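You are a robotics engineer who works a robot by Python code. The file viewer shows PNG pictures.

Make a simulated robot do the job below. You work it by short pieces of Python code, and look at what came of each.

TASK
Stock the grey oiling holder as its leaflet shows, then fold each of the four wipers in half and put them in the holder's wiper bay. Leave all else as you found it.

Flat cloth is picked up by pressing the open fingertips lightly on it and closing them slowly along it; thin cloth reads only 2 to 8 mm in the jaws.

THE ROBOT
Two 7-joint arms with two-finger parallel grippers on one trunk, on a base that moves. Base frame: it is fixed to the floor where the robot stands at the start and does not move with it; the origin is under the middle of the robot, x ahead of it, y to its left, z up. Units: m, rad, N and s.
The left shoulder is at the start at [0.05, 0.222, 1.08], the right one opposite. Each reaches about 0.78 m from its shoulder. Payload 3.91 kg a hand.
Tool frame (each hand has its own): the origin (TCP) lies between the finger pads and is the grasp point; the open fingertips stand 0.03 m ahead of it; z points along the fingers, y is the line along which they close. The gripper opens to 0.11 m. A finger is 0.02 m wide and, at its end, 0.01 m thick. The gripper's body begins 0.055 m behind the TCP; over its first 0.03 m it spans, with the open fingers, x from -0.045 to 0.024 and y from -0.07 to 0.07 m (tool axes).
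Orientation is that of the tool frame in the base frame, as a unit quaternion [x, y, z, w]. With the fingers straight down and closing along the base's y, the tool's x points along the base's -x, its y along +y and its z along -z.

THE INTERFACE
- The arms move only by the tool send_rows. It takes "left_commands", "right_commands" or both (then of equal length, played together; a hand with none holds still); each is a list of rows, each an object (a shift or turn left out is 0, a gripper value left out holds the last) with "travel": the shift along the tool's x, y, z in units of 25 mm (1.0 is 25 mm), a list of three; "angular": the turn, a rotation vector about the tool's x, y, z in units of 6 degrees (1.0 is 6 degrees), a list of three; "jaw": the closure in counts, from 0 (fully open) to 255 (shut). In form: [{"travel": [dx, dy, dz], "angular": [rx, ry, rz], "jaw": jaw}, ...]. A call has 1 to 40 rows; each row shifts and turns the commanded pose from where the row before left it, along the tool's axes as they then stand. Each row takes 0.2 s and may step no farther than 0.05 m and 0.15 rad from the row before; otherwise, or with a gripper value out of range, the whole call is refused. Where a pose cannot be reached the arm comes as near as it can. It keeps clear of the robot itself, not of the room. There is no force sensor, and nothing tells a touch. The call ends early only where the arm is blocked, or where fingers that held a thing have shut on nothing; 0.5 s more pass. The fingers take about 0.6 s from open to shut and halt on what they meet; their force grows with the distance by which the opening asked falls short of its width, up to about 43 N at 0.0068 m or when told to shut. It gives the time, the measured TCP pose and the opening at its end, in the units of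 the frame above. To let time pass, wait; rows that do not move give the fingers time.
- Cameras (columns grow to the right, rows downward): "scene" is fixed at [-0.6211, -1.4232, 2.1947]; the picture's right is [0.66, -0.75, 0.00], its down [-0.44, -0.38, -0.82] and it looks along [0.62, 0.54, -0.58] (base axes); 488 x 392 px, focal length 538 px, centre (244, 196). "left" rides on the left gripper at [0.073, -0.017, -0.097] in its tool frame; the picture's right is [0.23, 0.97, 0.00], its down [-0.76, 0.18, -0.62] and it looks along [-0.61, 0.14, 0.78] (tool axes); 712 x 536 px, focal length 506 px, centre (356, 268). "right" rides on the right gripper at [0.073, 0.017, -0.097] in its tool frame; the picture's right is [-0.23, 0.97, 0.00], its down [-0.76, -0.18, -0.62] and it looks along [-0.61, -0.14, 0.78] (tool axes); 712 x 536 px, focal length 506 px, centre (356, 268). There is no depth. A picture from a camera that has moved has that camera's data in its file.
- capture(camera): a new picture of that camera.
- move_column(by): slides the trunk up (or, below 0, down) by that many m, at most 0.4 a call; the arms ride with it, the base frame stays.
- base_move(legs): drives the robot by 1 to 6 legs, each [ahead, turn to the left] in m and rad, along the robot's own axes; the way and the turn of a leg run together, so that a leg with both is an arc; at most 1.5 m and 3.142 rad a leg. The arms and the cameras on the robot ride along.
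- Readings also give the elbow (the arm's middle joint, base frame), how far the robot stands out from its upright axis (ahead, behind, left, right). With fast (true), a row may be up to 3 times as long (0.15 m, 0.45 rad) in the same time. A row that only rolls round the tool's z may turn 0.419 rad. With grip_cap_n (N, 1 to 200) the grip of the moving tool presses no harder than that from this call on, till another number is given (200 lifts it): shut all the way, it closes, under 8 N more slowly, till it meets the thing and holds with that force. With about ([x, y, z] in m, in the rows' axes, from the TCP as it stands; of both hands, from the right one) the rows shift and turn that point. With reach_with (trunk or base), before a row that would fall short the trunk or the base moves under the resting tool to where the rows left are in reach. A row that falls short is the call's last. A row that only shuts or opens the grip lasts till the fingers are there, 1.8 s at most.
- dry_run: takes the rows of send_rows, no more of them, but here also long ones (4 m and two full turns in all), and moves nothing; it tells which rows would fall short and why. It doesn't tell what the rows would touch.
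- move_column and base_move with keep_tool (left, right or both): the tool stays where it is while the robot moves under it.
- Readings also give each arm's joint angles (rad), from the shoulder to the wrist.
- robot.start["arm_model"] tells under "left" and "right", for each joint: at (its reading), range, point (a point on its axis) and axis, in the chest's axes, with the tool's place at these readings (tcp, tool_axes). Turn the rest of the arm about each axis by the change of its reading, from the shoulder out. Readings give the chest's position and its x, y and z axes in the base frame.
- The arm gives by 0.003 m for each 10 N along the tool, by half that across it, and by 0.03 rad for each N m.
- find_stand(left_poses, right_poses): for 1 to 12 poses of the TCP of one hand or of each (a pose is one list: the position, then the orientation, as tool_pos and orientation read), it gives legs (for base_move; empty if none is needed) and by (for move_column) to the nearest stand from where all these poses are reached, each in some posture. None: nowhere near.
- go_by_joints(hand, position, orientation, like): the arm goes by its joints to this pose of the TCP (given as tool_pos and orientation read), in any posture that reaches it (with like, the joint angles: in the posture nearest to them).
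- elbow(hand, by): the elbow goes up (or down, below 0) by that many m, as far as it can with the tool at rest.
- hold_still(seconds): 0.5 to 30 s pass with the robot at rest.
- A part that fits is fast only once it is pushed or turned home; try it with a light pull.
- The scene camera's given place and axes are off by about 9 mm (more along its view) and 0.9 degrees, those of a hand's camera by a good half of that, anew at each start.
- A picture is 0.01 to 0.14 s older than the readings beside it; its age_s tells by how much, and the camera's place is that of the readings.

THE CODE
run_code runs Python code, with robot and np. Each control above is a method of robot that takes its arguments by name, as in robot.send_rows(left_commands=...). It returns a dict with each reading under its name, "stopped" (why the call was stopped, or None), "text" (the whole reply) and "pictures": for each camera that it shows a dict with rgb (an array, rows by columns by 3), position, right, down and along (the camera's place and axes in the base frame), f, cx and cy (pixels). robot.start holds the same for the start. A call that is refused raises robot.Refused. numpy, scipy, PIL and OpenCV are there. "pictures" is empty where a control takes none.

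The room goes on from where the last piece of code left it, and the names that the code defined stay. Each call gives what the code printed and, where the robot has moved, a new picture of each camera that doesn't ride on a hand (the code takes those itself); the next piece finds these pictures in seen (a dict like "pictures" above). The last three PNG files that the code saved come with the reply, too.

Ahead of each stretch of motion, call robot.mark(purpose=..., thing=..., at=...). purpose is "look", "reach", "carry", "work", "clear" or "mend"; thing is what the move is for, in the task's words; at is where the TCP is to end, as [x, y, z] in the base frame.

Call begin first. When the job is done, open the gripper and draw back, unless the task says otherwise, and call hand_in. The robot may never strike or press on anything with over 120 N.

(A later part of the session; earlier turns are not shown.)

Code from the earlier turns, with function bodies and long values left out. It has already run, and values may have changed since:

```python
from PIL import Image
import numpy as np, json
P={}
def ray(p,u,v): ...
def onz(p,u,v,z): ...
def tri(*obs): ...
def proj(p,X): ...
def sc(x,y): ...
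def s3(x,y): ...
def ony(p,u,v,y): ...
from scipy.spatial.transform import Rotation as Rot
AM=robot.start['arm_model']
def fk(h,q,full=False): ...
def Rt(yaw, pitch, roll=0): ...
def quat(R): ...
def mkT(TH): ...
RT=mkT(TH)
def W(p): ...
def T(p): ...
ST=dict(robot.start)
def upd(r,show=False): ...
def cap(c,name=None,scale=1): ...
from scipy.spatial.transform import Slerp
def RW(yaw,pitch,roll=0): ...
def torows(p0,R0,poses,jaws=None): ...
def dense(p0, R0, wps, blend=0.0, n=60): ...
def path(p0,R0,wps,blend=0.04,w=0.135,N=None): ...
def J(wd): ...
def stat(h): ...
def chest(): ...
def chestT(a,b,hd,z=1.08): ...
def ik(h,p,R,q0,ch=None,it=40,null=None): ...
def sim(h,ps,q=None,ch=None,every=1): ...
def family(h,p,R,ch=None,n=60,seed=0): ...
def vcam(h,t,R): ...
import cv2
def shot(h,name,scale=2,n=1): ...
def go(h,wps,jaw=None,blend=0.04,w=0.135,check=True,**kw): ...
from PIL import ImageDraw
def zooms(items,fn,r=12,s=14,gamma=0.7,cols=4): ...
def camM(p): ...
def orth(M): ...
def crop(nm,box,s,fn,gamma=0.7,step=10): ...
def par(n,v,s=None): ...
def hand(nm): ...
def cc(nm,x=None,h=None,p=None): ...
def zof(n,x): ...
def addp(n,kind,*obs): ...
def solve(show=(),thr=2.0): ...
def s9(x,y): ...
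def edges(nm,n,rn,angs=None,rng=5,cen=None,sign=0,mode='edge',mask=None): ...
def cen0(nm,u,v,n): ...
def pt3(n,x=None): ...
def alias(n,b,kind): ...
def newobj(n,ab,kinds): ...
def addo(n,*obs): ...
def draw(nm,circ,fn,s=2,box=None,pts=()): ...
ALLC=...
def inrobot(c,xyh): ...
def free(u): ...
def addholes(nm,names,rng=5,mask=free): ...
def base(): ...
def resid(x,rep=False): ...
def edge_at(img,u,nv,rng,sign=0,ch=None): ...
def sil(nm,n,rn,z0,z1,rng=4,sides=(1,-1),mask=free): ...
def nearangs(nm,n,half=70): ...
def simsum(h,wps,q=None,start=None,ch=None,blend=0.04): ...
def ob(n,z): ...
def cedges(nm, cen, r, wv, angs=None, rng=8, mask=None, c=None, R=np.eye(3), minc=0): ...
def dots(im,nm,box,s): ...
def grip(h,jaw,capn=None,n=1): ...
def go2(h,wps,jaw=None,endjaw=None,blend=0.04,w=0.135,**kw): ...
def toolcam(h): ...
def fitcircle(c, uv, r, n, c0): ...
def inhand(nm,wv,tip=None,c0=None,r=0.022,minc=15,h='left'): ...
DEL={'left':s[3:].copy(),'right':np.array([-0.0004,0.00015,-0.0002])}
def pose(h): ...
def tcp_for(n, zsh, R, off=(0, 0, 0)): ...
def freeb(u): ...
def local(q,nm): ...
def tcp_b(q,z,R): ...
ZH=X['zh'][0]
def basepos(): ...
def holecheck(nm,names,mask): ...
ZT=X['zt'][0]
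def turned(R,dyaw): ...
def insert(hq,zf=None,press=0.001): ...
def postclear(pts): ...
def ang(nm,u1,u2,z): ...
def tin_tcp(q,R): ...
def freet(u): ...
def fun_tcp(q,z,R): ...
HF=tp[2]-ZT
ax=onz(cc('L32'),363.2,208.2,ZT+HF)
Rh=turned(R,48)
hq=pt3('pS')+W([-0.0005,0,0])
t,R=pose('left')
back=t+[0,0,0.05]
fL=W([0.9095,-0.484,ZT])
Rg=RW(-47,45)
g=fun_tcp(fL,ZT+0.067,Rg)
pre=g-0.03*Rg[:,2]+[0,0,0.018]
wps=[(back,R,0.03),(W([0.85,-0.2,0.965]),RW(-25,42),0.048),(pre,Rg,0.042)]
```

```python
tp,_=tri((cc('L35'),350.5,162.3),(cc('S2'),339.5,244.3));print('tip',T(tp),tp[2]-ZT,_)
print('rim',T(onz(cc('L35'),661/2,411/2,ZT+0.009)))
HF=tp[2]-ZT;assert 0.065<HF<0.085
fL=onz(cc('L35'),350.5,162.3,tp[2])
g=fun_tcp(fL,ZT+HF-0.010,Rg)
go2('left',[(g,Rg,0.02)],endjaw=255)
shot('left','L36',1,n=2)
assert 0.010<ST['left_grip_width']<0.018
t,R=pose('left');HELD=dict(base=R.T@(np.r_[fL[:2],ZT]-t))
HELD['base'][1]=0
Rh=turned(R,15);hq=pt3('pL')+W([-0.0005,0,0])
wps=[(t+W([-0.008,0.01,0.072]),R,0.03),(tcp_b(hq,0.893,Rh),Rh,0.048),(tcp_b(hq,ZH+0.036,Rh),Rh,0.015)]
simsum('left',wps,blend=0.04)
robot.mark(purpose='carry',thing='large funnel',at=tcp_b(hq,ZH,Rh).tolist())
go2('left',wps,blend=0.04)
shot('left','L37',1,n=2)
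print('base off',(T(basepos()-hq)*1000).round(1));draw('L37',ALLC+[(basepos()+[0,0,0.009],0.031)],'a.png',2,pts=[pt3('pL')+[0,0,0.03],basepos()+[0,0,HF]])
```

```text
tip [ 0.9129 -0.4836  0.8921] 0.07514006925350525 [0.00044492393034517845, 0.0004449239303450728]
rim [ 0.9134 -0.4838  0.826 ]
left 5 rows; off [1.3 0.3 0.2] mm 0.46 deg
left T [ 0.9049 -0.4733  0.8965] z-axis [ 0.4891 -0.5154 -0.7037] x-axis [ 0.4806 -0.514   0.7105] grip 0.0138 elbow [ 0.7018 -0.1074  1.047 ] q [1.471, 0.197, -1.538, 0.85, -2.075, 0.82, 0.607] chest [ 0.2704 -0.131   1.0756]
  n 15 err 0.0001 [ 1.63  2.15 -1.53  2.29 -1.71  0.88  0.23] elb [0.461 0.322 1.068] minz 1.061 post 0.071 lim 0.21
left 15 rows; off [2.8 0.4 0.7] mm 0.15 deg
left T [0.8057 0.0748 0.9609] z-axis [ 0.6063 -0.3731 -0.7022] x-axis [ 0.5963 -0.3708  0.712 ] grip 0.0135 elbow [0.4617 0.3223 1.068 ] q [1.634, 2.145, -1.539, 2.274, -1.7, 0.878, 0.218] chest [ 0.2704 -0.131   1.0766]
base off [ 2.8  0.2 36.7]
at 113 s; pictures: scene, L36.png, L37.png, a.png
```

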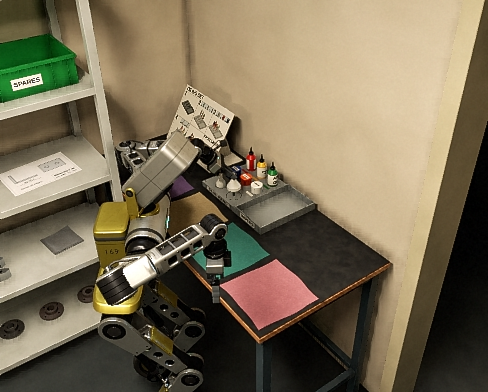

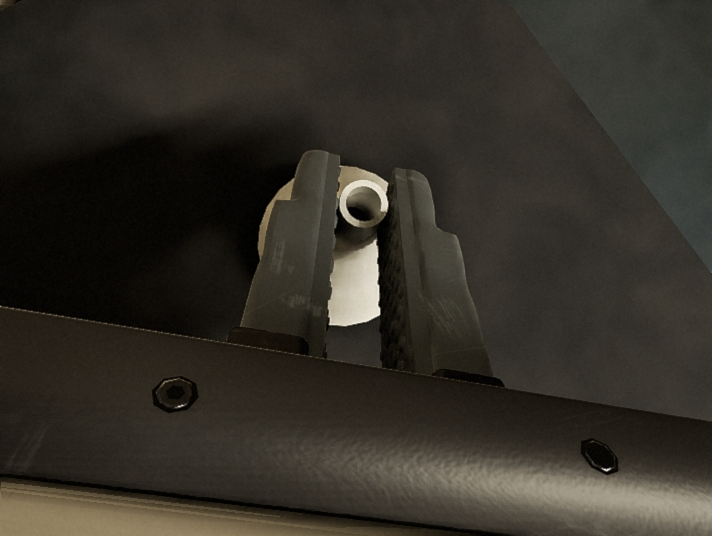

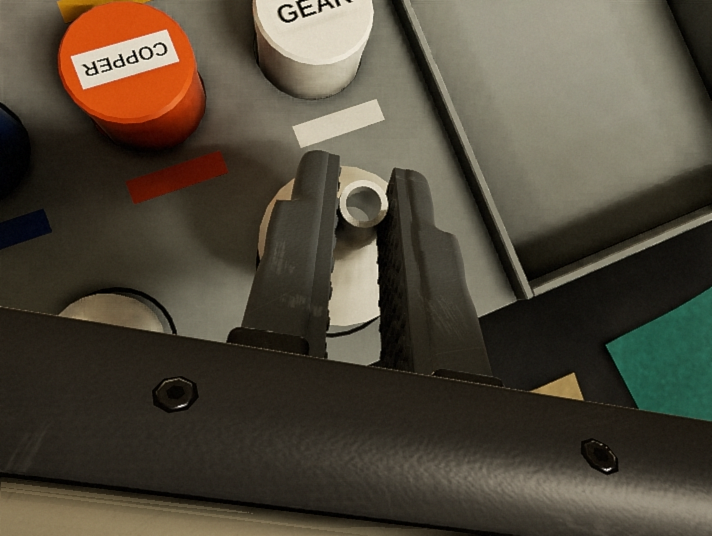

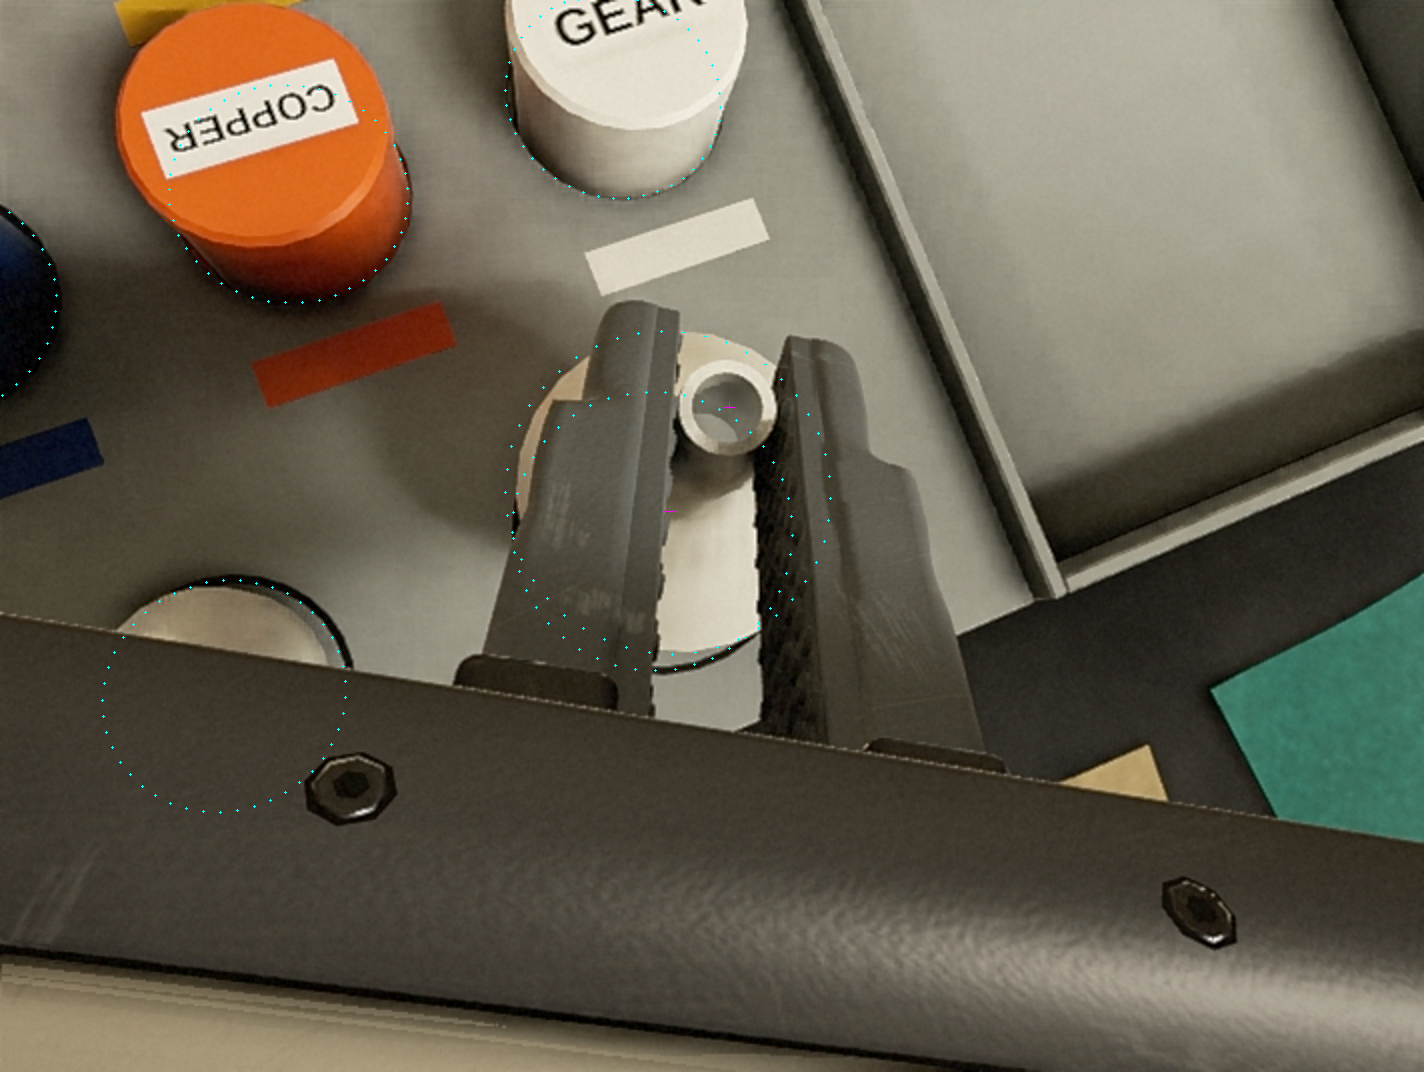

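```python
t,R=pose('left')
go2('left',[(tcp_b(hq,ZH+0.025,R),R,0.012),(tcp_b(hq,ZH-0.0002,R),R,0.009)],blend=0)
print('base off',(T(basepos()-hq)*1000).round(1))
shot('left','L38',1)
c=cc('S0')
def mapimg(nm,a0=0.42,a1=1.08,b0=-0.63,b1=0.56,z=None,res=0.001):
    c=cc(nm);z=ZT+0.0015 if z is None else z
    aa,bb=np.meshgrid(np.arange(a1,a0,-res),np.arange(b1,b0,-res),indexing='ij')
    Q=np.stack([aa,bb,np.full_like(aa,z)],-1)@RT.T-c['position'];zz=Q@c['along']
    u=c['cx']+c['f']*(Q@c['right'])/zz-0.5;v=c['cy']+c['f']*(Q@c['down'])/zz-0.5;u[zz<0]=-10
    im=Image.fromarray(cv2.remap((255*(P[nm]['rgb']/255.)**0.75).astype(np.uint8),u.astype(np.float32),v.astype(np.float32),cv2.INTER_CUBIC));d=ImageDraw.Draw(im)
    for a in np.arange(np.ceil(a0*20)/20,a1,0.05):
        y=(a1-a)/res;d.line([0,y,8,y],fill=(0,255,255));d.text((10,y-5),'%.2f'%a,fill=(0,255,255))
        for b in np.arange(np.ceil(b0*20)/20,b1,0.05): x=(b1-b)/res;d.ellipse([x-1,y-1,x+1,y+1],fill=(0,255,255))
    for b in np.arange(np.ceil(b0*20)/20,b1,0.05): x=(b1-b)/res;d.line([x,0,x,8],fill=(0,255,255));d.text((x-10,10),'%.2f'%b,fill=(0,255,255))
    return im
ims=[mapimg(n,a1=0.8,res=0.0008) for n in('S0','S1','left')]
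out=Image.new('RGB',(ims[0].width,ims[0].height*3))
for i,m in enumerate(ims): out.paste(m,(0,i*m.height))
out.save('a.png')
```

```text
left 4 rows; off [ 0.2 -0.2  0.1] mm 0.15 deg
left T [0.803  0.0745 0.9241] z-axis [ 0.6061 -0.3742 -0.7019] x-axis [ 0.5948 -0.3727  0.7122] grip 0.0135 elbow [0.4586 0.3225 1.071 ] q [1.599, 2.155, -1.665, 2.285, -1.808, 0.75, 0.25] chest [ 0.2704 -0.131   1.0766]
base off [ 0.2 -0.2 -0.1]
at 114 s; pictures: scene, L38.png, a.png
```

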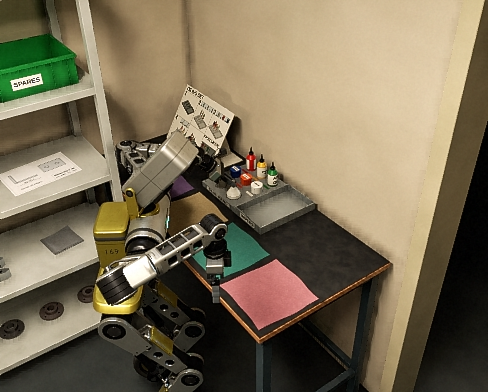

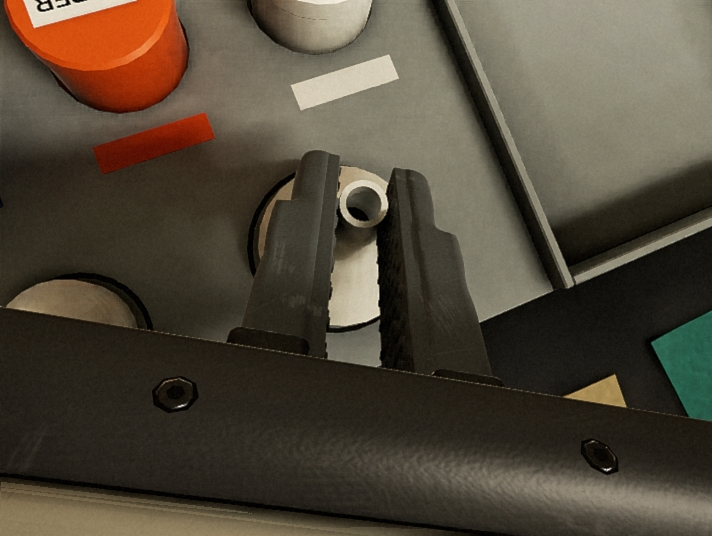

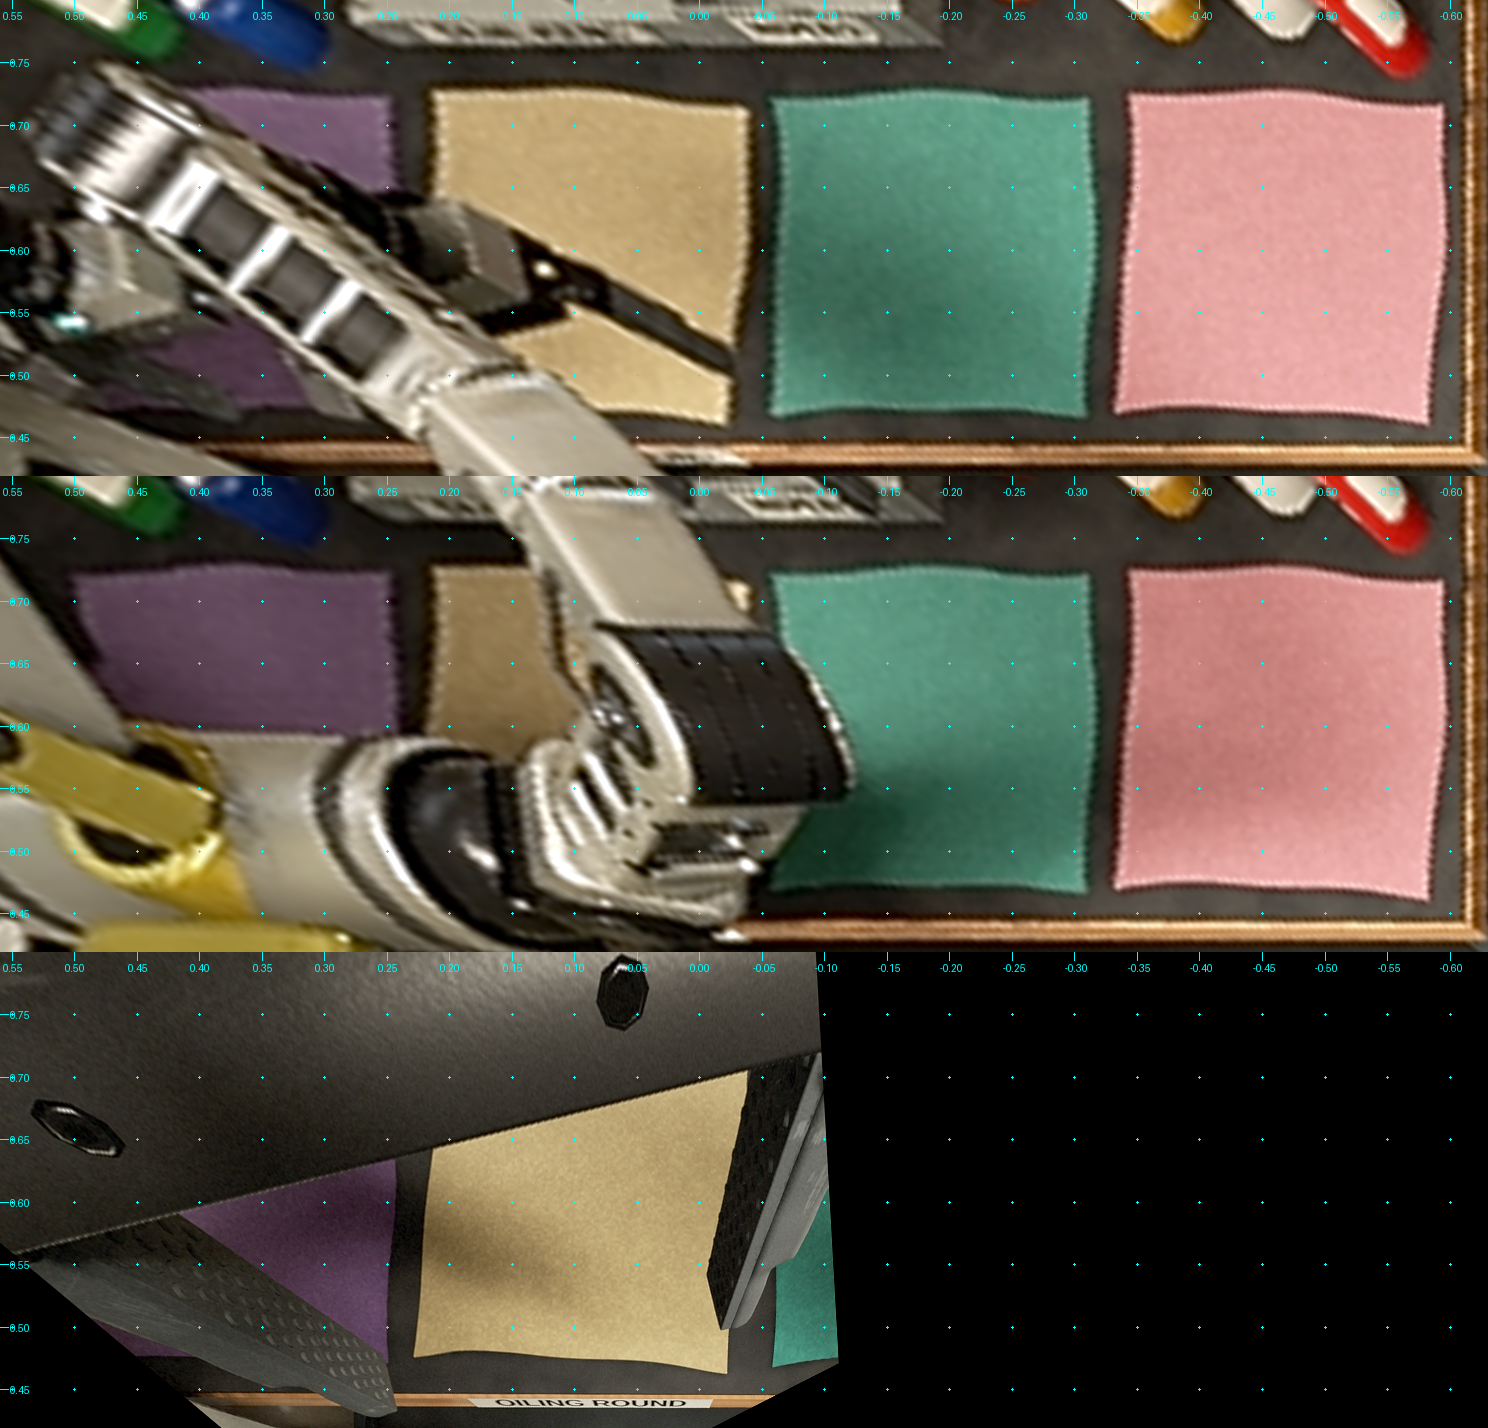

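```python
PHL,PHR=20,38
KL=np.array([0.0096,0,0.03]);KR=np.array([-0.0096,0,0.03])
def handL(k,th,roll=0):
    R=RT@Rot.from_euler('z',th,degrees=True).as_matrix()@Rot.from_euler('x',roll,degrees=True).as_matrix()@Rt(0,PHL,180);return W(k)-R@KL,R
def handR(k,th,roll=0):
    R=RT@Rot.from_euler('z',th,degrees=True).as_matrix()@Rot.from_euler('x',roll,degrees=True).as_matrix()@Rt(0,PHR,0);return W(k)-R@KR,R
DL,DR=0.097,0.092
def pair(c,th,dl=None,dr=None,roll=0):
    dl=DL if dl is None else dl;dr=DR if dr is None else dr
    u=np.array([np.cos(np.radians(th)),np.sin(np.radians(th)),0]);c=np.array(c,float)
    return handL(c+dl*u,th,roll),handR(c-dr*u,th,roll)
def pairpath(keys,blend=0.03,w=0.13,**kw):
    # keys: (a,b,z,theta,speed[,roll]); returns row poses for both hands, first key excluded
    K=[np.array(list(k[:4])+[k[5] if len(k)>5 else 0],float) for k in keys];S=[];V=[]
    for i in range(len(K)-1):
        for t in np.linspace(0,1,41)[(0 if i==0 else 1):]: S.append(K[i]*(1-t)+K[i+1]*t);V.append(keys[i+1][4])
    S=np.array(S);S0=S.copy()
    if blend>0:
        for i in range(1,len(K)-1):
            L0=np.linalg.norm(K[i][:3]-K[i-1][:3]);L1=np.linalg.norm(K[i+1][:3]-K[i][:3])
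            n0=int(40*min(0.48,blend/max(L0,1e-6)));n1=int(40*min(0.48,blend/max(L1,1e-6)))
            if n0<1 or n1<1: continue
            A=S0[40*i-n0];B=S0[40*i+n1]
            for j in range(-n0,n1+1):
                t=0.5+0.5*j/(n0 if j<0 else n1);S[40*i+j]=(1-t)**2*A+2*t*(1-t)*K[i]+t*t*B
    PP=[pair(s[:3],s[3],roll=s[4],**kw) for s in S];c=[0]
    for j in range(1,len(S)):
        c.append(c[-1]+max(max(np.linalg.norm(PP[j][h][0]-PP[j-1][h][0]) for h in(0,1))/V[j],np.radians(np.linalg.norm(S[j,3:]-S[j-1,3:]))/w,1e-7))
    n=int(np.ceil(c[-1]));out=[]
    for t in np.linspace(0,c[-1],n+1)[1:]:
        s=[np.interp(t,c,S[:,j]) for j in range(5)];out.append(pair(s[:3],s[3],roll=s[4],**kw))
    return [o[0] for o in out],[o[1] for o in out]
def simq(h,ps,q,ch=None,lab=''):
    pc=9;ez=9;em=0;rg=np.array(AM[h]['range']);lm=9;lj=0
    for p_,R_ in ps:
        q,e,pts=ik(h,p_,R_,q,ch);pc=min(pc,postclear(pts));ez=min(ez,pts[3][2]);em=max(em,e);m=np.minimum(q-rg[:,0],rg[:,1]-q)
        if m.min()<lm: lm=m.min();lj=m.argmin()+1
    print(lab,h,'n',len(ps),'err %.4f'%em,np.round(q,2),'elb',pts[3].round(3),'minz %.3f post %.3f lim %.2f j%d'%(ez,pc,lm,lj));return q
ZC=ZT+0.0
for name,cb in[('green',-0.185),('pink',-0.465)]:
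    l,r=pair([0.595,cb,ZC+0.05],90)
    t,R=pose('left');ql=simq('left',path(t,R,[(t+[0,0,0.06],R),(l[0]+[0,0,0.05],l[1]),l]),ST['left_joint angles'],lab=name+' reach')
    t,R=pose('right');qr=simq('right',path(t,R,[r]),ST['right_joint angles'],lab=name+' reach')
    for keys in [[(0.595,cb,ZC+0.05,90,0),(0.595,cb,ZC,90,0.03)],[(0.595,cb,ZC,90,0),(0.61,cb,ZC+0.155,90,0.03),(0.91,-0.215,ZC+0.155,0,0.045)],[(0.91,-0.215,ZC+0.155,0,0),(0.91,-0.21,0.925,0,0.03),(0.91,-0.09,0.875,0,0.03),(0.91,-0.07,0.83,0,0.03)]]:
        L,Rr=pairpath(keys);ql=simq('left',L,ql);qr=simq('right',Rr,qr)
```

```text
green reach left n 14 err 0.0027 [ 1.5   0.93 -1.5   2.44 -1.4   1.91  0.57] elb [0.724 0.104 1.064] minz 1.064 post 0.071 lim 0.03 j4
green reach right n 10 err 0.0855 [-1.12  2.54  1.03  2.03 -0.66  0.73 -1.27] elb [ 0.294 -0.603  1.178] minz 1.178 post 0.731 lim 0.03 j2
 left n 2 err 0.0000 [ 1.38  0.93 -1.6   2.42 -1.6   1.84  0.54] elb [0.721 0.105 1.04 ] minz 1.040 post 0.350 lim 0.08 j4
 right n 2 err 0.1050 [-1.12  2.54  0.91  2.06 -0.66  0.63 -1.35] elb [ 0.293 -0.604  1.176] minz 1.176 post 0.731 lim 0.03 j2
 left n 17 err 0.0001 [ 1.8   0.46 -1.72  0.64 -1.66  1.46 -2.38] elb [ 0.723 -0.031  1.138] minz 1.054 post 0.341 lim 0.03 j6
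 right n 17 err 0.2402 [-1.12  2.54  1.35  2.01 -1.7   0.68  0.89] elb [ 0.294 -0.6    1.184] minz 1.177 post 0.731 lim 0.03 j2
 left n 8 err 0.0000 [ 1.62  0.96 -1.78  1.14 -1.73  1.18 -2.31] elb [0.721 0.113 1.081] minz 1.081 post 0.347 lim 0.59 j6
 right n 8 err 0.3660 [-1.12  2.54  1.19  2.2  -1.91  0.53  1.14] elb [ 0.294 -0.601  1.181] minz 1.181 post 0.731 lim 0.03 j2
pink reach left n 14 err 0.0001 [ 1.56  0.01 -1.56  1.33 -1.46  1.91  0.37] elb [ 0.673 -0.156  1.074] minz 1.071 post 0.071 lim 0.03 j6
pink reach right n 9 err 0.0416 [-1.12  2.54  0.7   1.3  -0.34  1.27 -1.98] elb [ 0.292 -0.606  1.172] minz 1.172 post 0.731 lim 0.03 j2
 left n 2 err 0.0000 [ 1.48  0.   -1.62  1.31 -1.53  1.83  0.35] elb [ 0.671 -0.157  1.048] minz 1.048 post 0.363 lim 0.14 j6
 right n 2 err 0.0604 [-1.12  2.54  0.6   1.38 -0.3   1.13 -2.06] elb [ 0.291 -0.607  1.171] minz 1.171 post 0.731 lim 0.03 j2
 left n 17 err 0.0001 [ 1.8   0.46 -1.69  0.64 -1.68  1.47 -2.38] elb [ 0.723 -0.031  1.136] minz 1.064 post 0.363 lim 0.03 j6
 right n 17 err 0.2403 [-1.12  2.54  1.35  2.   -1.68  0.68  0.88] elb [ 0.294 -0.6    1.184] minz 1.172 post 0.731 lim 0.03 j2
 left n 8 err 0.0000 [ 1.6   0.96 -1.76  1.14 -1.75  1.19 -2.31] elb [0.721 0.113 1.078] minz 1.078 post 0.347 lim 0.58 j6
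 right n 8 err 0.3659 [-1.12  2.54  1.18  2.2  -1.94  0.52  1.17] elb [ 0.294 -0.601  1.181] minz 1.181 post 0.731 lim 0.03 j2
at 114 s; pictures: none, as the robot has not moved
```

```python
PHL,PHR=22,40
CP=[0.594,-0.4645];TP=88.0
l,r=pair(CP+[ZC+0.06],TP)
qr0,e,pts=ik('right',r[0],r[1],[1.7,1.3,1.6,1.2,-1.7,1.2,-0.5]);print(np.round(qr0,2),e,pts[3])
c,C=chest();q0=np.array(ST['right_joint angles'])
for s in np.linspace(0,1,6):
    t,A,pts,ax=fk('right',q0*(1-s)+qr0*s,True);print(T(c+C@t).round(3),T(c+C@pts[3]).round(3),T(C@A[:,2]).round(2))
for name,cb in[('pink',-0.465),('green',-0.185)]:
    l,r=pair([0.595,cb,ZC+0.05],90)
    t,R=pose('left');ql=simq('left',path(t,R,[(t+[0,0,0.06],R),(l[0]+W([0.03,0,0.05]),l[1]),l]),ST['left_joint angles'],lab=name+' reach')
    qr=simq('right',[r],qr0,lab=name+' reach')
    for keys in [[(0.595,cb,ZC+0.05,90,0),(0.595,cb,ZC,90,0.03)],[(0.595,cb,ZC,90,0),(0.63,cb,ZC+0.15,90,0.03),(0.91,-0.215,ZC+0.145,0,0.045)],[(0.91,-0.215,ZC+0.145,0,0),(0.91,-0.21,0.925,0,0.03),(0.91,-0.09,0.875,0,0.03),(0.91,-0.07,0.83,0,0.03)]]:
        L,Rr=pairpath(keys);ql=simq('left',L,ql);qr=simq('right',Rr,qr)
```

```text
[ 1.94 -0.17  2.53  1.03  1.06  1.72 -2.64] 4.802620030469919e-06 [ 0.4433 -0.4673  1.1664]
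[ 0.326 -0.556  1.109] [ 0.043 -0.545  1.243] [-0. -0. -1.]
[ 0.258 -0.476  1.284] [ 0.014 -0.582  1.122] [ 0.71  0.43 -0.55]
[ 0.012 -0.456  1.278] [ 0.086 -0.619  1.025] [0.47 0.88 0.08]
[-0.078 -0.564  1.021] [ 0.224 -0.63   1.005] [-0.21  0.98 -0.05]
[ 0.199 -0.679  0.821] [ 0.363 -0.584  1.069] [-0.32  0.73 -0.6 ]
[ 0.59  -0.568  0.906] [ 0.443 -0.467  1.166] [ 0.02  0.64 -0.77]
pink reach left n 14 err 0.0001 [ 1.58 -0.02 -1.59  1.29 -1.42  1.91  0.35] elb [ 0.668 -0.162  1.08 ] minz 1.071 post 0.071 lim 0.03 j6
pink reach right n 1 err 0.0000 [ 1.89 -0.16  2.54  0.97  1.05  1.73 -2.65] elb [ 0.445 -0.472  1.155] minz 1.155 post 0.731 lim 0.03 j3
 left n 2 err 0.0000 [ 1.5  -0.02 -1.66  1.27 -1.49  1.83  0.33] elb [ 0.666 -0.163  1.054] minz 1.054 post 0.363 lim 0.13 j6
 right n 2 err 0.0000 [ 1.78 -0.15  2.54  0.92  1.08  1.66 -2.67] elb [ 0.449 -0.479  1.122] minz 1.122 post 0.731 lim 0.03 j3
 left n 17 err 0.0002 [ 1.81  0.5  -1.75  0.75 -1.66  1.41 -2.31] elb [ 0.726 -0.017  1.136] minz 1.070 post 0.363 lim 0.03 j6
 right n 17 err 0.2908 [ 1.81 -0.37  2.54  0.06  0.73  1.26 -0.37] elb [ 0.472 -0.418  1.128] minz 1.120 post 0.731 lim 0.03 j3
 left n 8 err 0.0000 [ 1.64  0.98 -1.83  1.19 -1.75  1.14 -2.26] elb [0.72  0.118 1.084] minz 1.084 post 0.345 lim 0.64 j6
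 right n 8 err 0.4942 [ 1.6  -0.37  2.54  0.06  0.45  1.08 -0.53] elb [ 0.475 -0.42   1.067] minz 1.067 post 0.731 lim 0.03 j3
green reach left n 14 err 0.0000 [ 1.59  0.9  -1.6   2.42 -1.37  1.88  0.57] elb [0.726 0.096 1.08 ] minz 1.071 post 0.071 lim 0.03 j6
green reach right n 1 err 0.1854 [ 1.49 -0.37  2.54  0.06  0.99  1.87 -1.82] elb [ 0.473 -0.419  1.039] minz 1.039 post 0.731 lim 0.03 j3
 left n 2 err 0.0000 [ 1.48  0.89 -1.7   2.4  -1.56  1.81  0.56] elb [0.726 0.094 1.055] minz 1.055 post 0.353 lim 0.10 j4
 right n 2 err 0.1809 [ 1.38 -0.37  2.54  0.06  0.95  1.77 -1.89] elb [ 0.468 -0.415  1.006] minz 1.006 post 0.731 lim 0.03 j3
 left n 17 err 0.0001 [ 1.8   0.5  -1.74  0.75 -1.67  1.42 -2.31] elb [ 0.726 -0.018  1.135] minz 1.070 post 0.343 lim 0.03 j6
 right n 17 err 0.2863 [ 1.81 -0.37  2.54  0.06  0.75  1.25 -0.37] elb [ 0.472 -0.418  1.127] minz 1.025 post 0.731 lim 0.03 j3
 left n 8 err 0.0000 [ 1.63  0.98 -1.82  1.19 -1.76  1.14 -2.26] elb [0.72  0.118 1.083] minz 1.083 post 0.345 lim 0.63 j6
 right n 8 err 0.4894 [ 1.59 -0.37  2.54  0.06  0.47  1.07 -0.54] elb [ 0.475 -0.42   1.065] minz 1.065 post 0.731 lim 0.03 j3
at 114 s; pictures: none, as the robot has not moved
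```

```python
l,r=pair(CP+[ZC+0.06],TP)
qr0,e,pts=ik('right',r[0],r[1],[1.7,1.3,-1.6,1.0,-1.7,1.2,-1.0]);print(np.round(qr0,2),e,pts[3])
c,C=chest();q0=np.array(ST['right_joint angles'])
for s in np.linspace(0,1,6):
    t,A,pts,ax=fk('right',q0*(1-s)+qr0*s,True);print(T(c+C@t).round(3),T(c+C@pts[3]).round(3),T(C@A[:,2]).round(2))
for name,cb in[('pink',-0.465),('green',-0.185)]:
    l,r=pair([0.595,cb,ZC+0.05],90)
    qr=simq('right',[r],qr0,lab=name+' reach')
    for keys in [[(0.595,cb,ZC+0.05,90,0),(0.595,cb,ZC,90,0.03)],[(0.595,cb,ZC,90,0),(0.63,cb,ZC+0.15,90,0.03),(0.91,-0.215,ZC+0.145,0,0.045)],[(0.91,-0.215,ZC+0.145,0,0),(0.91,-0.21,0.925,0,0.03),(0.91,-0.09,0.875,0,0.03),(0.91,-0.07,0.83,0,0.03)]]:
        L,Rr=pairpath(keys);qr=simq('right',Rr,qr)
```

```text
[ 1.52  0.63 -1.56  1.03 -0.91  1.64 -1.72] 2.2257490858328702e-05 [ 0.3076 -0.6157  1.0636]
[ 0.326 -0.556  1.109] [ 0.043 -0.545  1.243] [-0. -0. -1.]
[ 0.318 -0.621  1.079] [ 0.015 -0.574  1.155] [ 0.27  0.29 -0.92]
[ 0.353 -0.654  1.016] [ 0.043 -0.604  1.074] [ 0.41  0.52 -0.75]
[ 0.43  -0.645  0.955] [ 0.117 -0.628  1.025] [ 0.37  0.7  -0.61]
[ 0.519 -0.604  0.917] [ 0.214 -0.635  1.022] [ 0.21  0.76 -0.62]
[ 0.59  -0.568  0.906] [ 0.308 -0.616  1.064] [ 0.02  0.64 -0.77]
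pink reach right n 1 err 0.0000 [ 1.5   0.59 -1.57  0.97 -0.92  1.66 -1.77] elb [ 0.318 -0.61   1.059] minz 1.059 post 0.731 lim 0.35 j6
 right n 2 err 0.0000 [ 1.42  0.56 -1.58  0.92 -0.94  1.6  -1.85] elb [ 0.323 -0.606  1.037] minz 1.037 post 0.731 lim 0.38 j6
 right n 17 err 0.0002 [ 2.06 -0.35 -1.98  1.13 -1.47  0.82  0.99] elb [ 0.457 -0.382  1.199] minz 1.050 post 0.652 lim 0.05 j2
 right n 8 err 0.1241 [ 1.23 -0.37 -1.54  1.14 -2.46  1.27  1.12] elb [ 0.469 -0.381  0.987] minz 0.987 post 0.596 lim 0.03 j2
green reach right n 1 err 0.0000 [ 1.53  0.41 -1.63  1.71 -1.04  1.08 -1.03] elb [ 0.364 -0.583  1.063] minz 1.063 post 0.731 lim 0.80 j4
 right n 2 err 0.0000 [ 1.44  0.4  -1.68  1.67 -1.1   1.02 -1.09] elb [ 0.365 -0.579  1.037] minz 1.037 post 0.731 lim 0.80 j2
 right n 17 err 0.0001 [ 2.09 -0.36 -2.01  1.13 -1.42  0.8   0.98] elb [ 0.455 -0.377  1.205] minz 1.052 post 0.652 lim 0.04 j2
 right n 8 err 0.1238 [ 1.23 -0.37 -1.54  1.14 -2.46  1.27  1.12] elb [ 0.469 -0.381  0.987] minz 0.987 post 0.596 lim 0.03 j2
at 114 s; pictures: none, as the robot has not moved
```

```python
PHL,PHR=30,38
def cycle(cb,chp,chf,ql=None,qr=None,b_end=-0.075):
    l,r=pair([0.595,cb,ZC+0.05],90)
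    ql=simq('left',[l],[1.9,0.3,-1.9,1.5,-1.5,1.7,0.4] if ql is None else ql,chp,'pre')
    qr=simq('right',[r],[1.6,0.5,-1.6,1.3,-1.0,1.4,-1.4] if qr is None else qr,chp,'pre')
    L,Rr=pairpath([(0.595,cb,ZC+0.05,90,0),(0.595,cb,ZC,90,0.03),(0.62,cb,ZC+0.15,90,0.03)]);ql=simq('left',L,ql,chp,'pick');qr=simq('right',Rr,qr,chp,'pick')
    mid=(0.72,-0.25,ZC+0.15,45,0.045)
    L,Rr=pairpath([mid,(0.91,-0.21,ZC+0.14,0,0.045),(0.91,-0.208,0.925,0,0.03)]);ql=simq('left',L,ql,chf,'carry');qr=simq('right',Rr,qr,chf,'carry')
    L,Rr=pairpath([(0.91,-0.208,0.925,0,0.03),(0.91,-0.09,0.875,0,0.03),(0.91,b_end,0.83,0,0.03)]);ql=simq('left',L,ql,chf,'lay');qr=simq('right',Rr,qr,chf,'lay')
print('pink');cycle(-0.465,chest(),chestT(0.33,-0.145,-9))
print('green');cycle(-0.185,chestT(0.33,-0.145,-9),chestT(0.33,-0.145,-9))
print('green fallback');cycle(-0.185,chestT(0.30,-0.137,-13),chestT(0.30,-0.137,-13))
```

```text
pink
pre left n 1 err 0.0001 [ 1.71 -0.15 -1.83  1.1  -1.2   1.9   0.24] elb [ 0.642 -0.189  1.111] minz 1.111 post 0.363 lim 0.11 j6
pre right n 1 err 0.0000 [ 1.52  0.6  -1.59  1.   -0.93  1.64 -1.76] elb [ 0.316 -0.612  1.064] minz 1.064 post 0.731 lim 0.37 j6
pick left n 6 err 0.0001 [ 1.98 -0.17 -1.94  0.99 -0.96  1.98  0.07] elb [ 0.622 -0.182  1.185] minz 1.095 post 0.363 lim 0.03 j6
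pick right n 6 err 0.0001 [ 1.69  0.46 -1.55  0.79 -0.88  1.83 -1.7 ] elb [ 0.349 -0.591  1.11 ] minz 1.051 post 0.731 lim 0.18 j6
carry left n 7 err 0.0001 [ 1.76 -0.03 -1.9   0.7  -1.61  1.18 -2.21] elb [ 0.699 -0.006  1.13 ] minz 1.130 post 0.321 lim 0.37 j2
carry right n 7 err 0.0001 [ 1.9   0.28 -1.84  1.86 -1.99  1.24  1.55] elb [ 0.609 -0.477  1.17 ] minz 1.149 post 0.648 lim 0.08 j4
lay left n 6 err 0.0001 [ 1.7   0.39 -2.02  1.14 -1.76  0.95 -2.08] elb [0.707 0.118 1.107] minz 1.107 post 0.313 lim 0.48 j2
lay right n 6 err 0.0000 [ 1.69 -0.19 -1.92  1.47 -2.12  1.22  1.71] elb [ 0.64  -0.342  1.107] minz 1.107 post 0.529 lim 0.21 j2
green
pre left n 1 err 0.0001 [ 1.81  0.21 -1.83  2.15 -1.24  1.74  0.47] elb [0.705 0.064 1.146] minz 1.146 post 0.321 lim 0.27 j6
pre right n 1 err 0.0001 [ 1.6   1.12 -1.74  2.38 -1.31  0.88 -0.61] elb [ 0.449 -0.652  1.08 ] minz 1.080 post 0.760 lim 0.13 j4
pick left n 6 err 0.0000 [ 1.99  0.29 -1.66  2.05 -1.03  1.92  0.32] elb [0.687 0.089 1.198] minz 1.129 post 0.319 lim 0.09 j6
pick right n 6 err 0.0000 [ 1.8   1.06 -1.56  2.26 -1.    1.09 -0.59] elb [ 0.462 -0.644  1.117] minz 1.070 post 0.760 lim 0.15 j4
carry left n 7 err 0.0001 [ 1.7  -0.01 -1.72  0.7  -1.79  1.24 -2.22] elb [ 0.702 -0.003  1.115] minz 1.115 post 0.321 lim 0.23 j6
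carry right n 7 err 0.0001 [ 1.88  0.28 -1.81  1.86 -2.01  1.26  1.54] elb [ 0.61  -0.479  1.163] minz 1.144 post 0.648 lim 0.08 j4
lay left n 6 err 0.0001 [ 1.59  0.42 -1.81  1.14 -1.91  1.06 -2.12] elb [0.706 0.127 1.081] minz 1.081 post 0.311 lim 0.50 j2
lay right n 6 err 0.0000 [ 1.67 -0.19 -1.9   1.47 -2.14  1.24  1.7 ] elb [ 0.641 -0.344  1.102] minz 1.102 post 0.529 lim 0.21 j2
green fallback
pre left n 1 err 0.0000 [ 1.82  0.29 -1.85  2.11 -1.26  1.75  0.41] elb [0.69  0.07  1.145] minz 1.145 post 0.320 lim 0.26 j6
pre right n 1 err 0.0000 [ 1.58  0.98 -1.71  2.2  -1.22  0.92 -0.73] elb [ 0.424 -0.635  1.079] minz 1.079 post 0.753 lim 0.31 j4
pick left n 6 err 0.0000 [ 2.    0.35 -1.7   2.   -1.06  1.93  0.26] elb [0.672 0.092 1.196] minz 1.128 post 0.315 lim 0.07 j6
pick right n 6 err 0.0000 [ 1.76  0.92 -1.56  2.08 -0.98  1.12 -0.7 ] elb [ 0.437 -0.626  1.118] minz 1.068 post 0.753 lim 0.33 j4
carry left n 7 err 0.0001 [ 1.68 -0.04 -1.72  0.48 -1.75  1.22 -2.34] elb [ 0.679 -0.028  1.109] minz 1.109 post 0.320 lim 0.25 j6
carry right n 7 err 0.0001 [ 1.89  0.18 -1.85  1.67 -1.95  1.14  1.42] elb [ 0.567 -0.461  1.168] minz 1.156 post 0.648 lim 0.25 j4
lay left n 6 err 0.0002 [ 1.58  0.45 -1.81  1.03 -1.87  1.04 -2.19] elb [0.693 0.114 1.078] minz 1.078 post 0.310 lim 0.50 j2
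lay right n 6 err 0.0000 [ 1.68 -0.28 -1.94  1.29 -2.06  1.12  1.57] elb [ 0.594 -0.33   1.104] minz 1.104 post 0.529 lim 0.12 j2
at 114 s; pictures: none, as the robot has not moved
```

```python
t,R=pose('left');back=t+[0,0,0.055]
robot.mark(purpose='clear',thing='large funnel',at=back.tolist())
grip('left',J(0.04))
l,r=pair(CP+[ZC+0.055],TP)
Rm=Slerp([0,1],Rot.from_matrix([R,l[1]]))(0.5).as_matrix()
wps=[(back,R,0.03),(W([0.76,-0.19,0.975]),Rm,0.048),(l[0],l[1],0.045)]
simsum('left',wps,blend=0.05)
robot.mark(purpose='reach',thing='pink wiper',at=l[0].tolist())
go2('left',wps,jaw=lambda p:J(0.04) if T(p)[1]>0.05 else J(0.05),blend=0.05)
qr0,e,pts=ik('right',r[0],r[1],[1.55,0.6,-1.6,1.0,-0.93,1.64,-1.76])
robot.mark(purpose='reach',thing='pink wiper',at=r[0].tolist())
res=upd(robot.go_by_joints(hand='right',position=(r[0]-DEL['right']).tolist(),orientation=quat(r[1]),like=qr0.tolist()));stat('right')
shot('left','L39',1,n=2);shot('right','R2',1,n=2);shot('scene','S3',3,n=3)
```

```text
left grip 0.0405 T [0.803  0.0746 0.924 ]
  n 14 err 0.0001 [ 1.64 -0.13 -1.71  1.11 -1.32  1.98  0.23] elb [ 0.646 -0.186  1.095] minz 1.071 post 0.070 lim 0.03
left 14 rows; off [-1.3  1.3 -0.6] mm 0.4 deg
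left T [ 0.5958 -0.373   0.9022] z-axis [ 0.0195  0.5043 -0.8633] x-axis [-0.0342 -0.8626 -0.5047] grip 0.0497 elbow [ 0.6377 -0.1893  1.127 ] q [1.77, -0.155, -1.909, 1.124, -1.124, 1.854, 0.19] chest [ 0.2704 -0.1309  1.0756]
right T [ 0.5908 -0.568   0.9014] z-axis [ 0.0204  0.6155 -0.7878] x-axis [0.0248 0.7875 0.6159] grip 0.1099 elbow [ 0.3071 -0.616   1.061 ] q [1.504, 0.628, -1.539, 1.049, -0.956, 1.634, -1.702] chest [ 0.2704 -0.131   1.0773]
at 122 s; pictures: scene, L39.png, R2.png, S3.png
```

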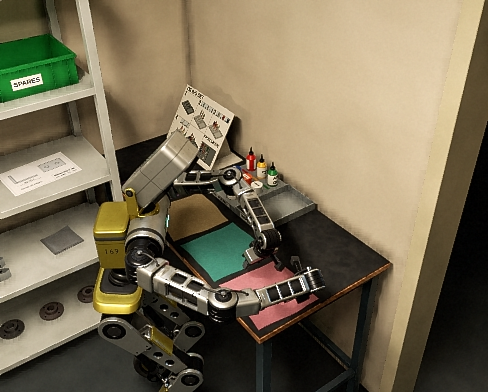

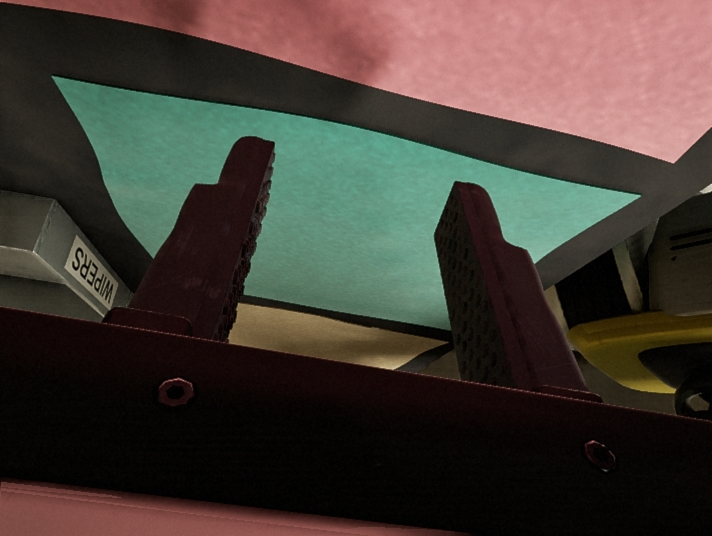

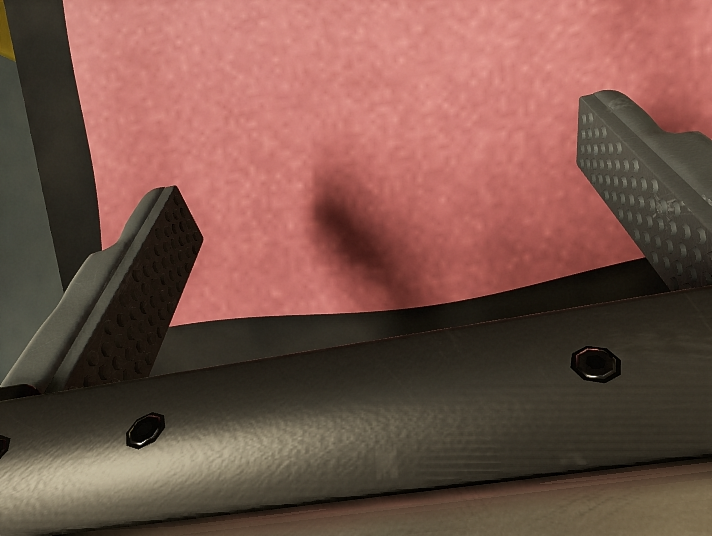

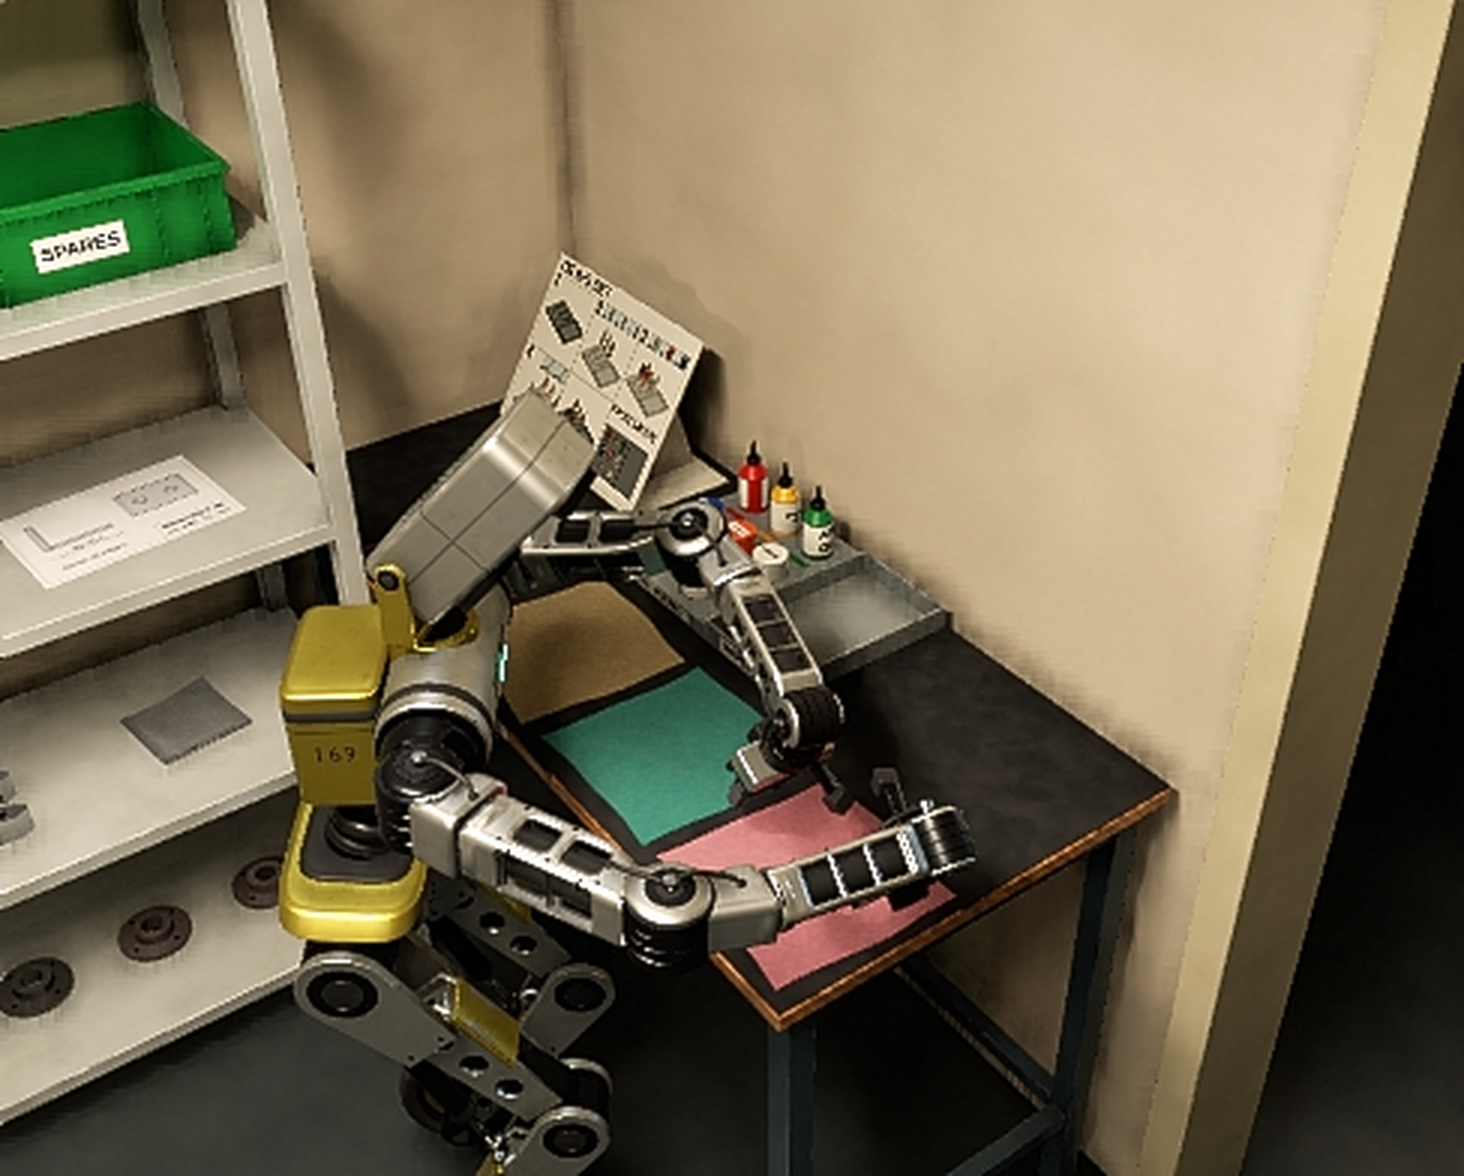

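```python
print(T(tri((cc('L39'),52,75),(cc('L23'),1175/2,450/2),(cc('L4'),158.6,301.5))[0]),T(tri((cc('L39'),674,163),(cc('right'),251.5,151.7))[0]),T(tri((cc('L39'),641,195),(cc('right'),281.5,147.7))[0]))
ims=[mapimg(n,a1=0.78,b0=-0.63,b1=-0.25,res=0.0008) for n in('R2','L39','S0')]
out=Image.new('RGB',(ims[0].width*3,ims[0].height))
for i,m in enumerate(ims): out.paste(m,(i*m.width,0))
out.save('a.png')
def rows2(L,Rr,jl=None,jr=None):
    f=lambda j,n: None if j is None else (list(j) if hasattr(j,'__len__') else [j]*n)
    return dict(left_commands=torows(*pose('left'),L,f(jl,len(L))),right_commands=torows(*pose('right'),Rr,f(jr,len(Rr))))
def send2(L,Rr,jl=None,jr=None,**kw):
    rw=rows2(L,Rr,jl,jr);r=robot.dry_run(**rw)
    if 'every row is in reach' not in r['text']: print('DRY',r['text']);return None
    r=upd(robot.send_rows(**rw,**kw))
    for h,ps in(('left',L),('right',Rr)):
        p,R=pose(h);print(h,len(ps),'off',(T(p-ps[-1][0])*1000).round(1),np.degrees(Rot.from_matrix(R.T@ps[-1][1]).magnitude()).round(2),'K',T(p+R@(KL if h=='left' else KR)),'grip',ST[h+'_grip_width'],'elb',T(ST[h+'_elbow']).round(3),ST[h+'_joint angles'])
    return r
L,Rr=pairpath([CP+[ZC+0.055,TP,0],CP+[ZC,TP,0.02],[0.62,-0.4645,ZC+0.15,TP,0.03],[0.767,-0.436,ZC+0.15,-25,0.045]])
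print(len(L),robot.dry_run(**rows2(L,Rr))['text'])
```

```text
[ 0.7191 -0.3104  0.8208] [ 0.4702 -0.3309  0.8203] [ 0.4665 -0.306   0.8202]
22 every row is in reach
at 122 s; pictures: scene, a.png
```

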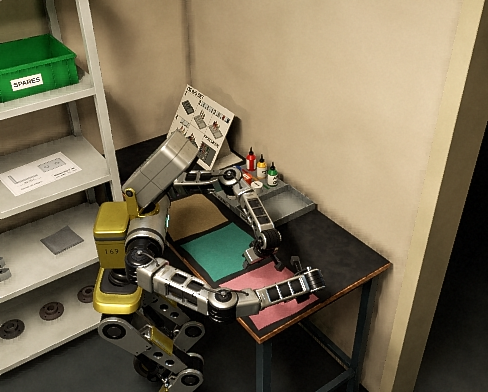

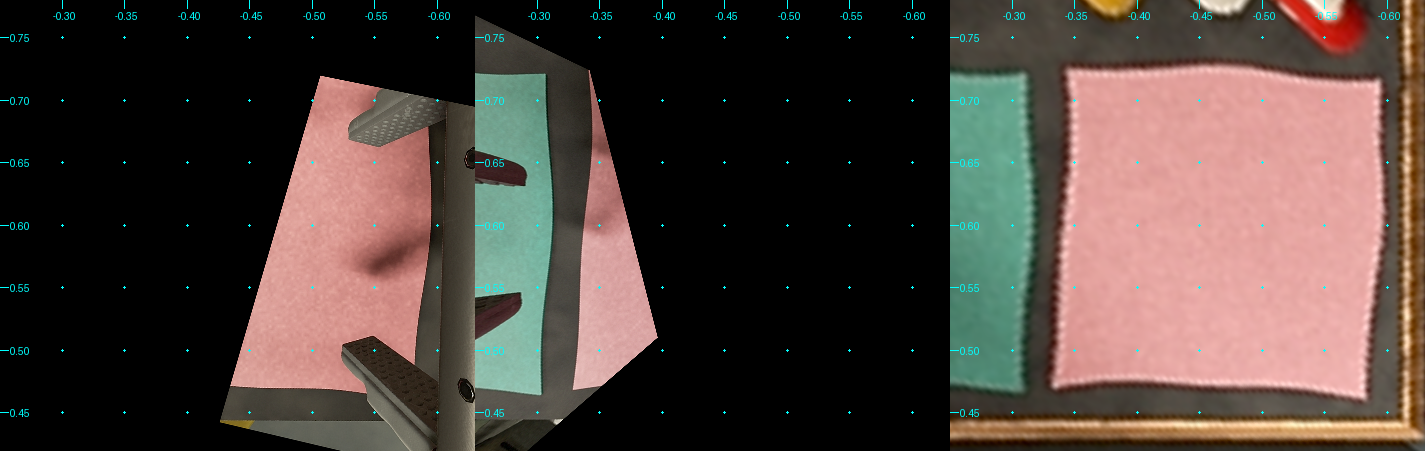

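```python
ZP=0.8172
L,Rr=pairpath([CP+[ZC+0.055,TP,0],CP+[ZC+0.012,TP,0.018],CP+[ZP,TP,0.007]],blend=0)
robot.mark(purpose='reach',thing='pink wiper',at=L[-1][0].tolist())
send2(L,Rr,J(0.05),J(0.05),grip_cap_n=40)
shot('left','L40',1,n=2);shot('right','R3',1,n=2)
```

```text
left 5 off [ 0.4 -0.3  4.8] 0.31 K [ 0.5979 -0.3678  0.822 ] grip 0.0497 elb [ 0.636 -0.196  1.097] [1.663, -0.178, -1.957, 1.077, -1.197, 1.785, 0.176]
right 5 off [-0.2  0.7  4.1] 0.3 K [ 0.5907 -0.5556  0.8214] grip 0.05 elb [ 0.31  -0.612  1.038] [1.41, 0.611, -1.546, 1.016, -0.99, 1.562, -1.77]
at 123 s; pictures: scene, L40.png, R3.png
```

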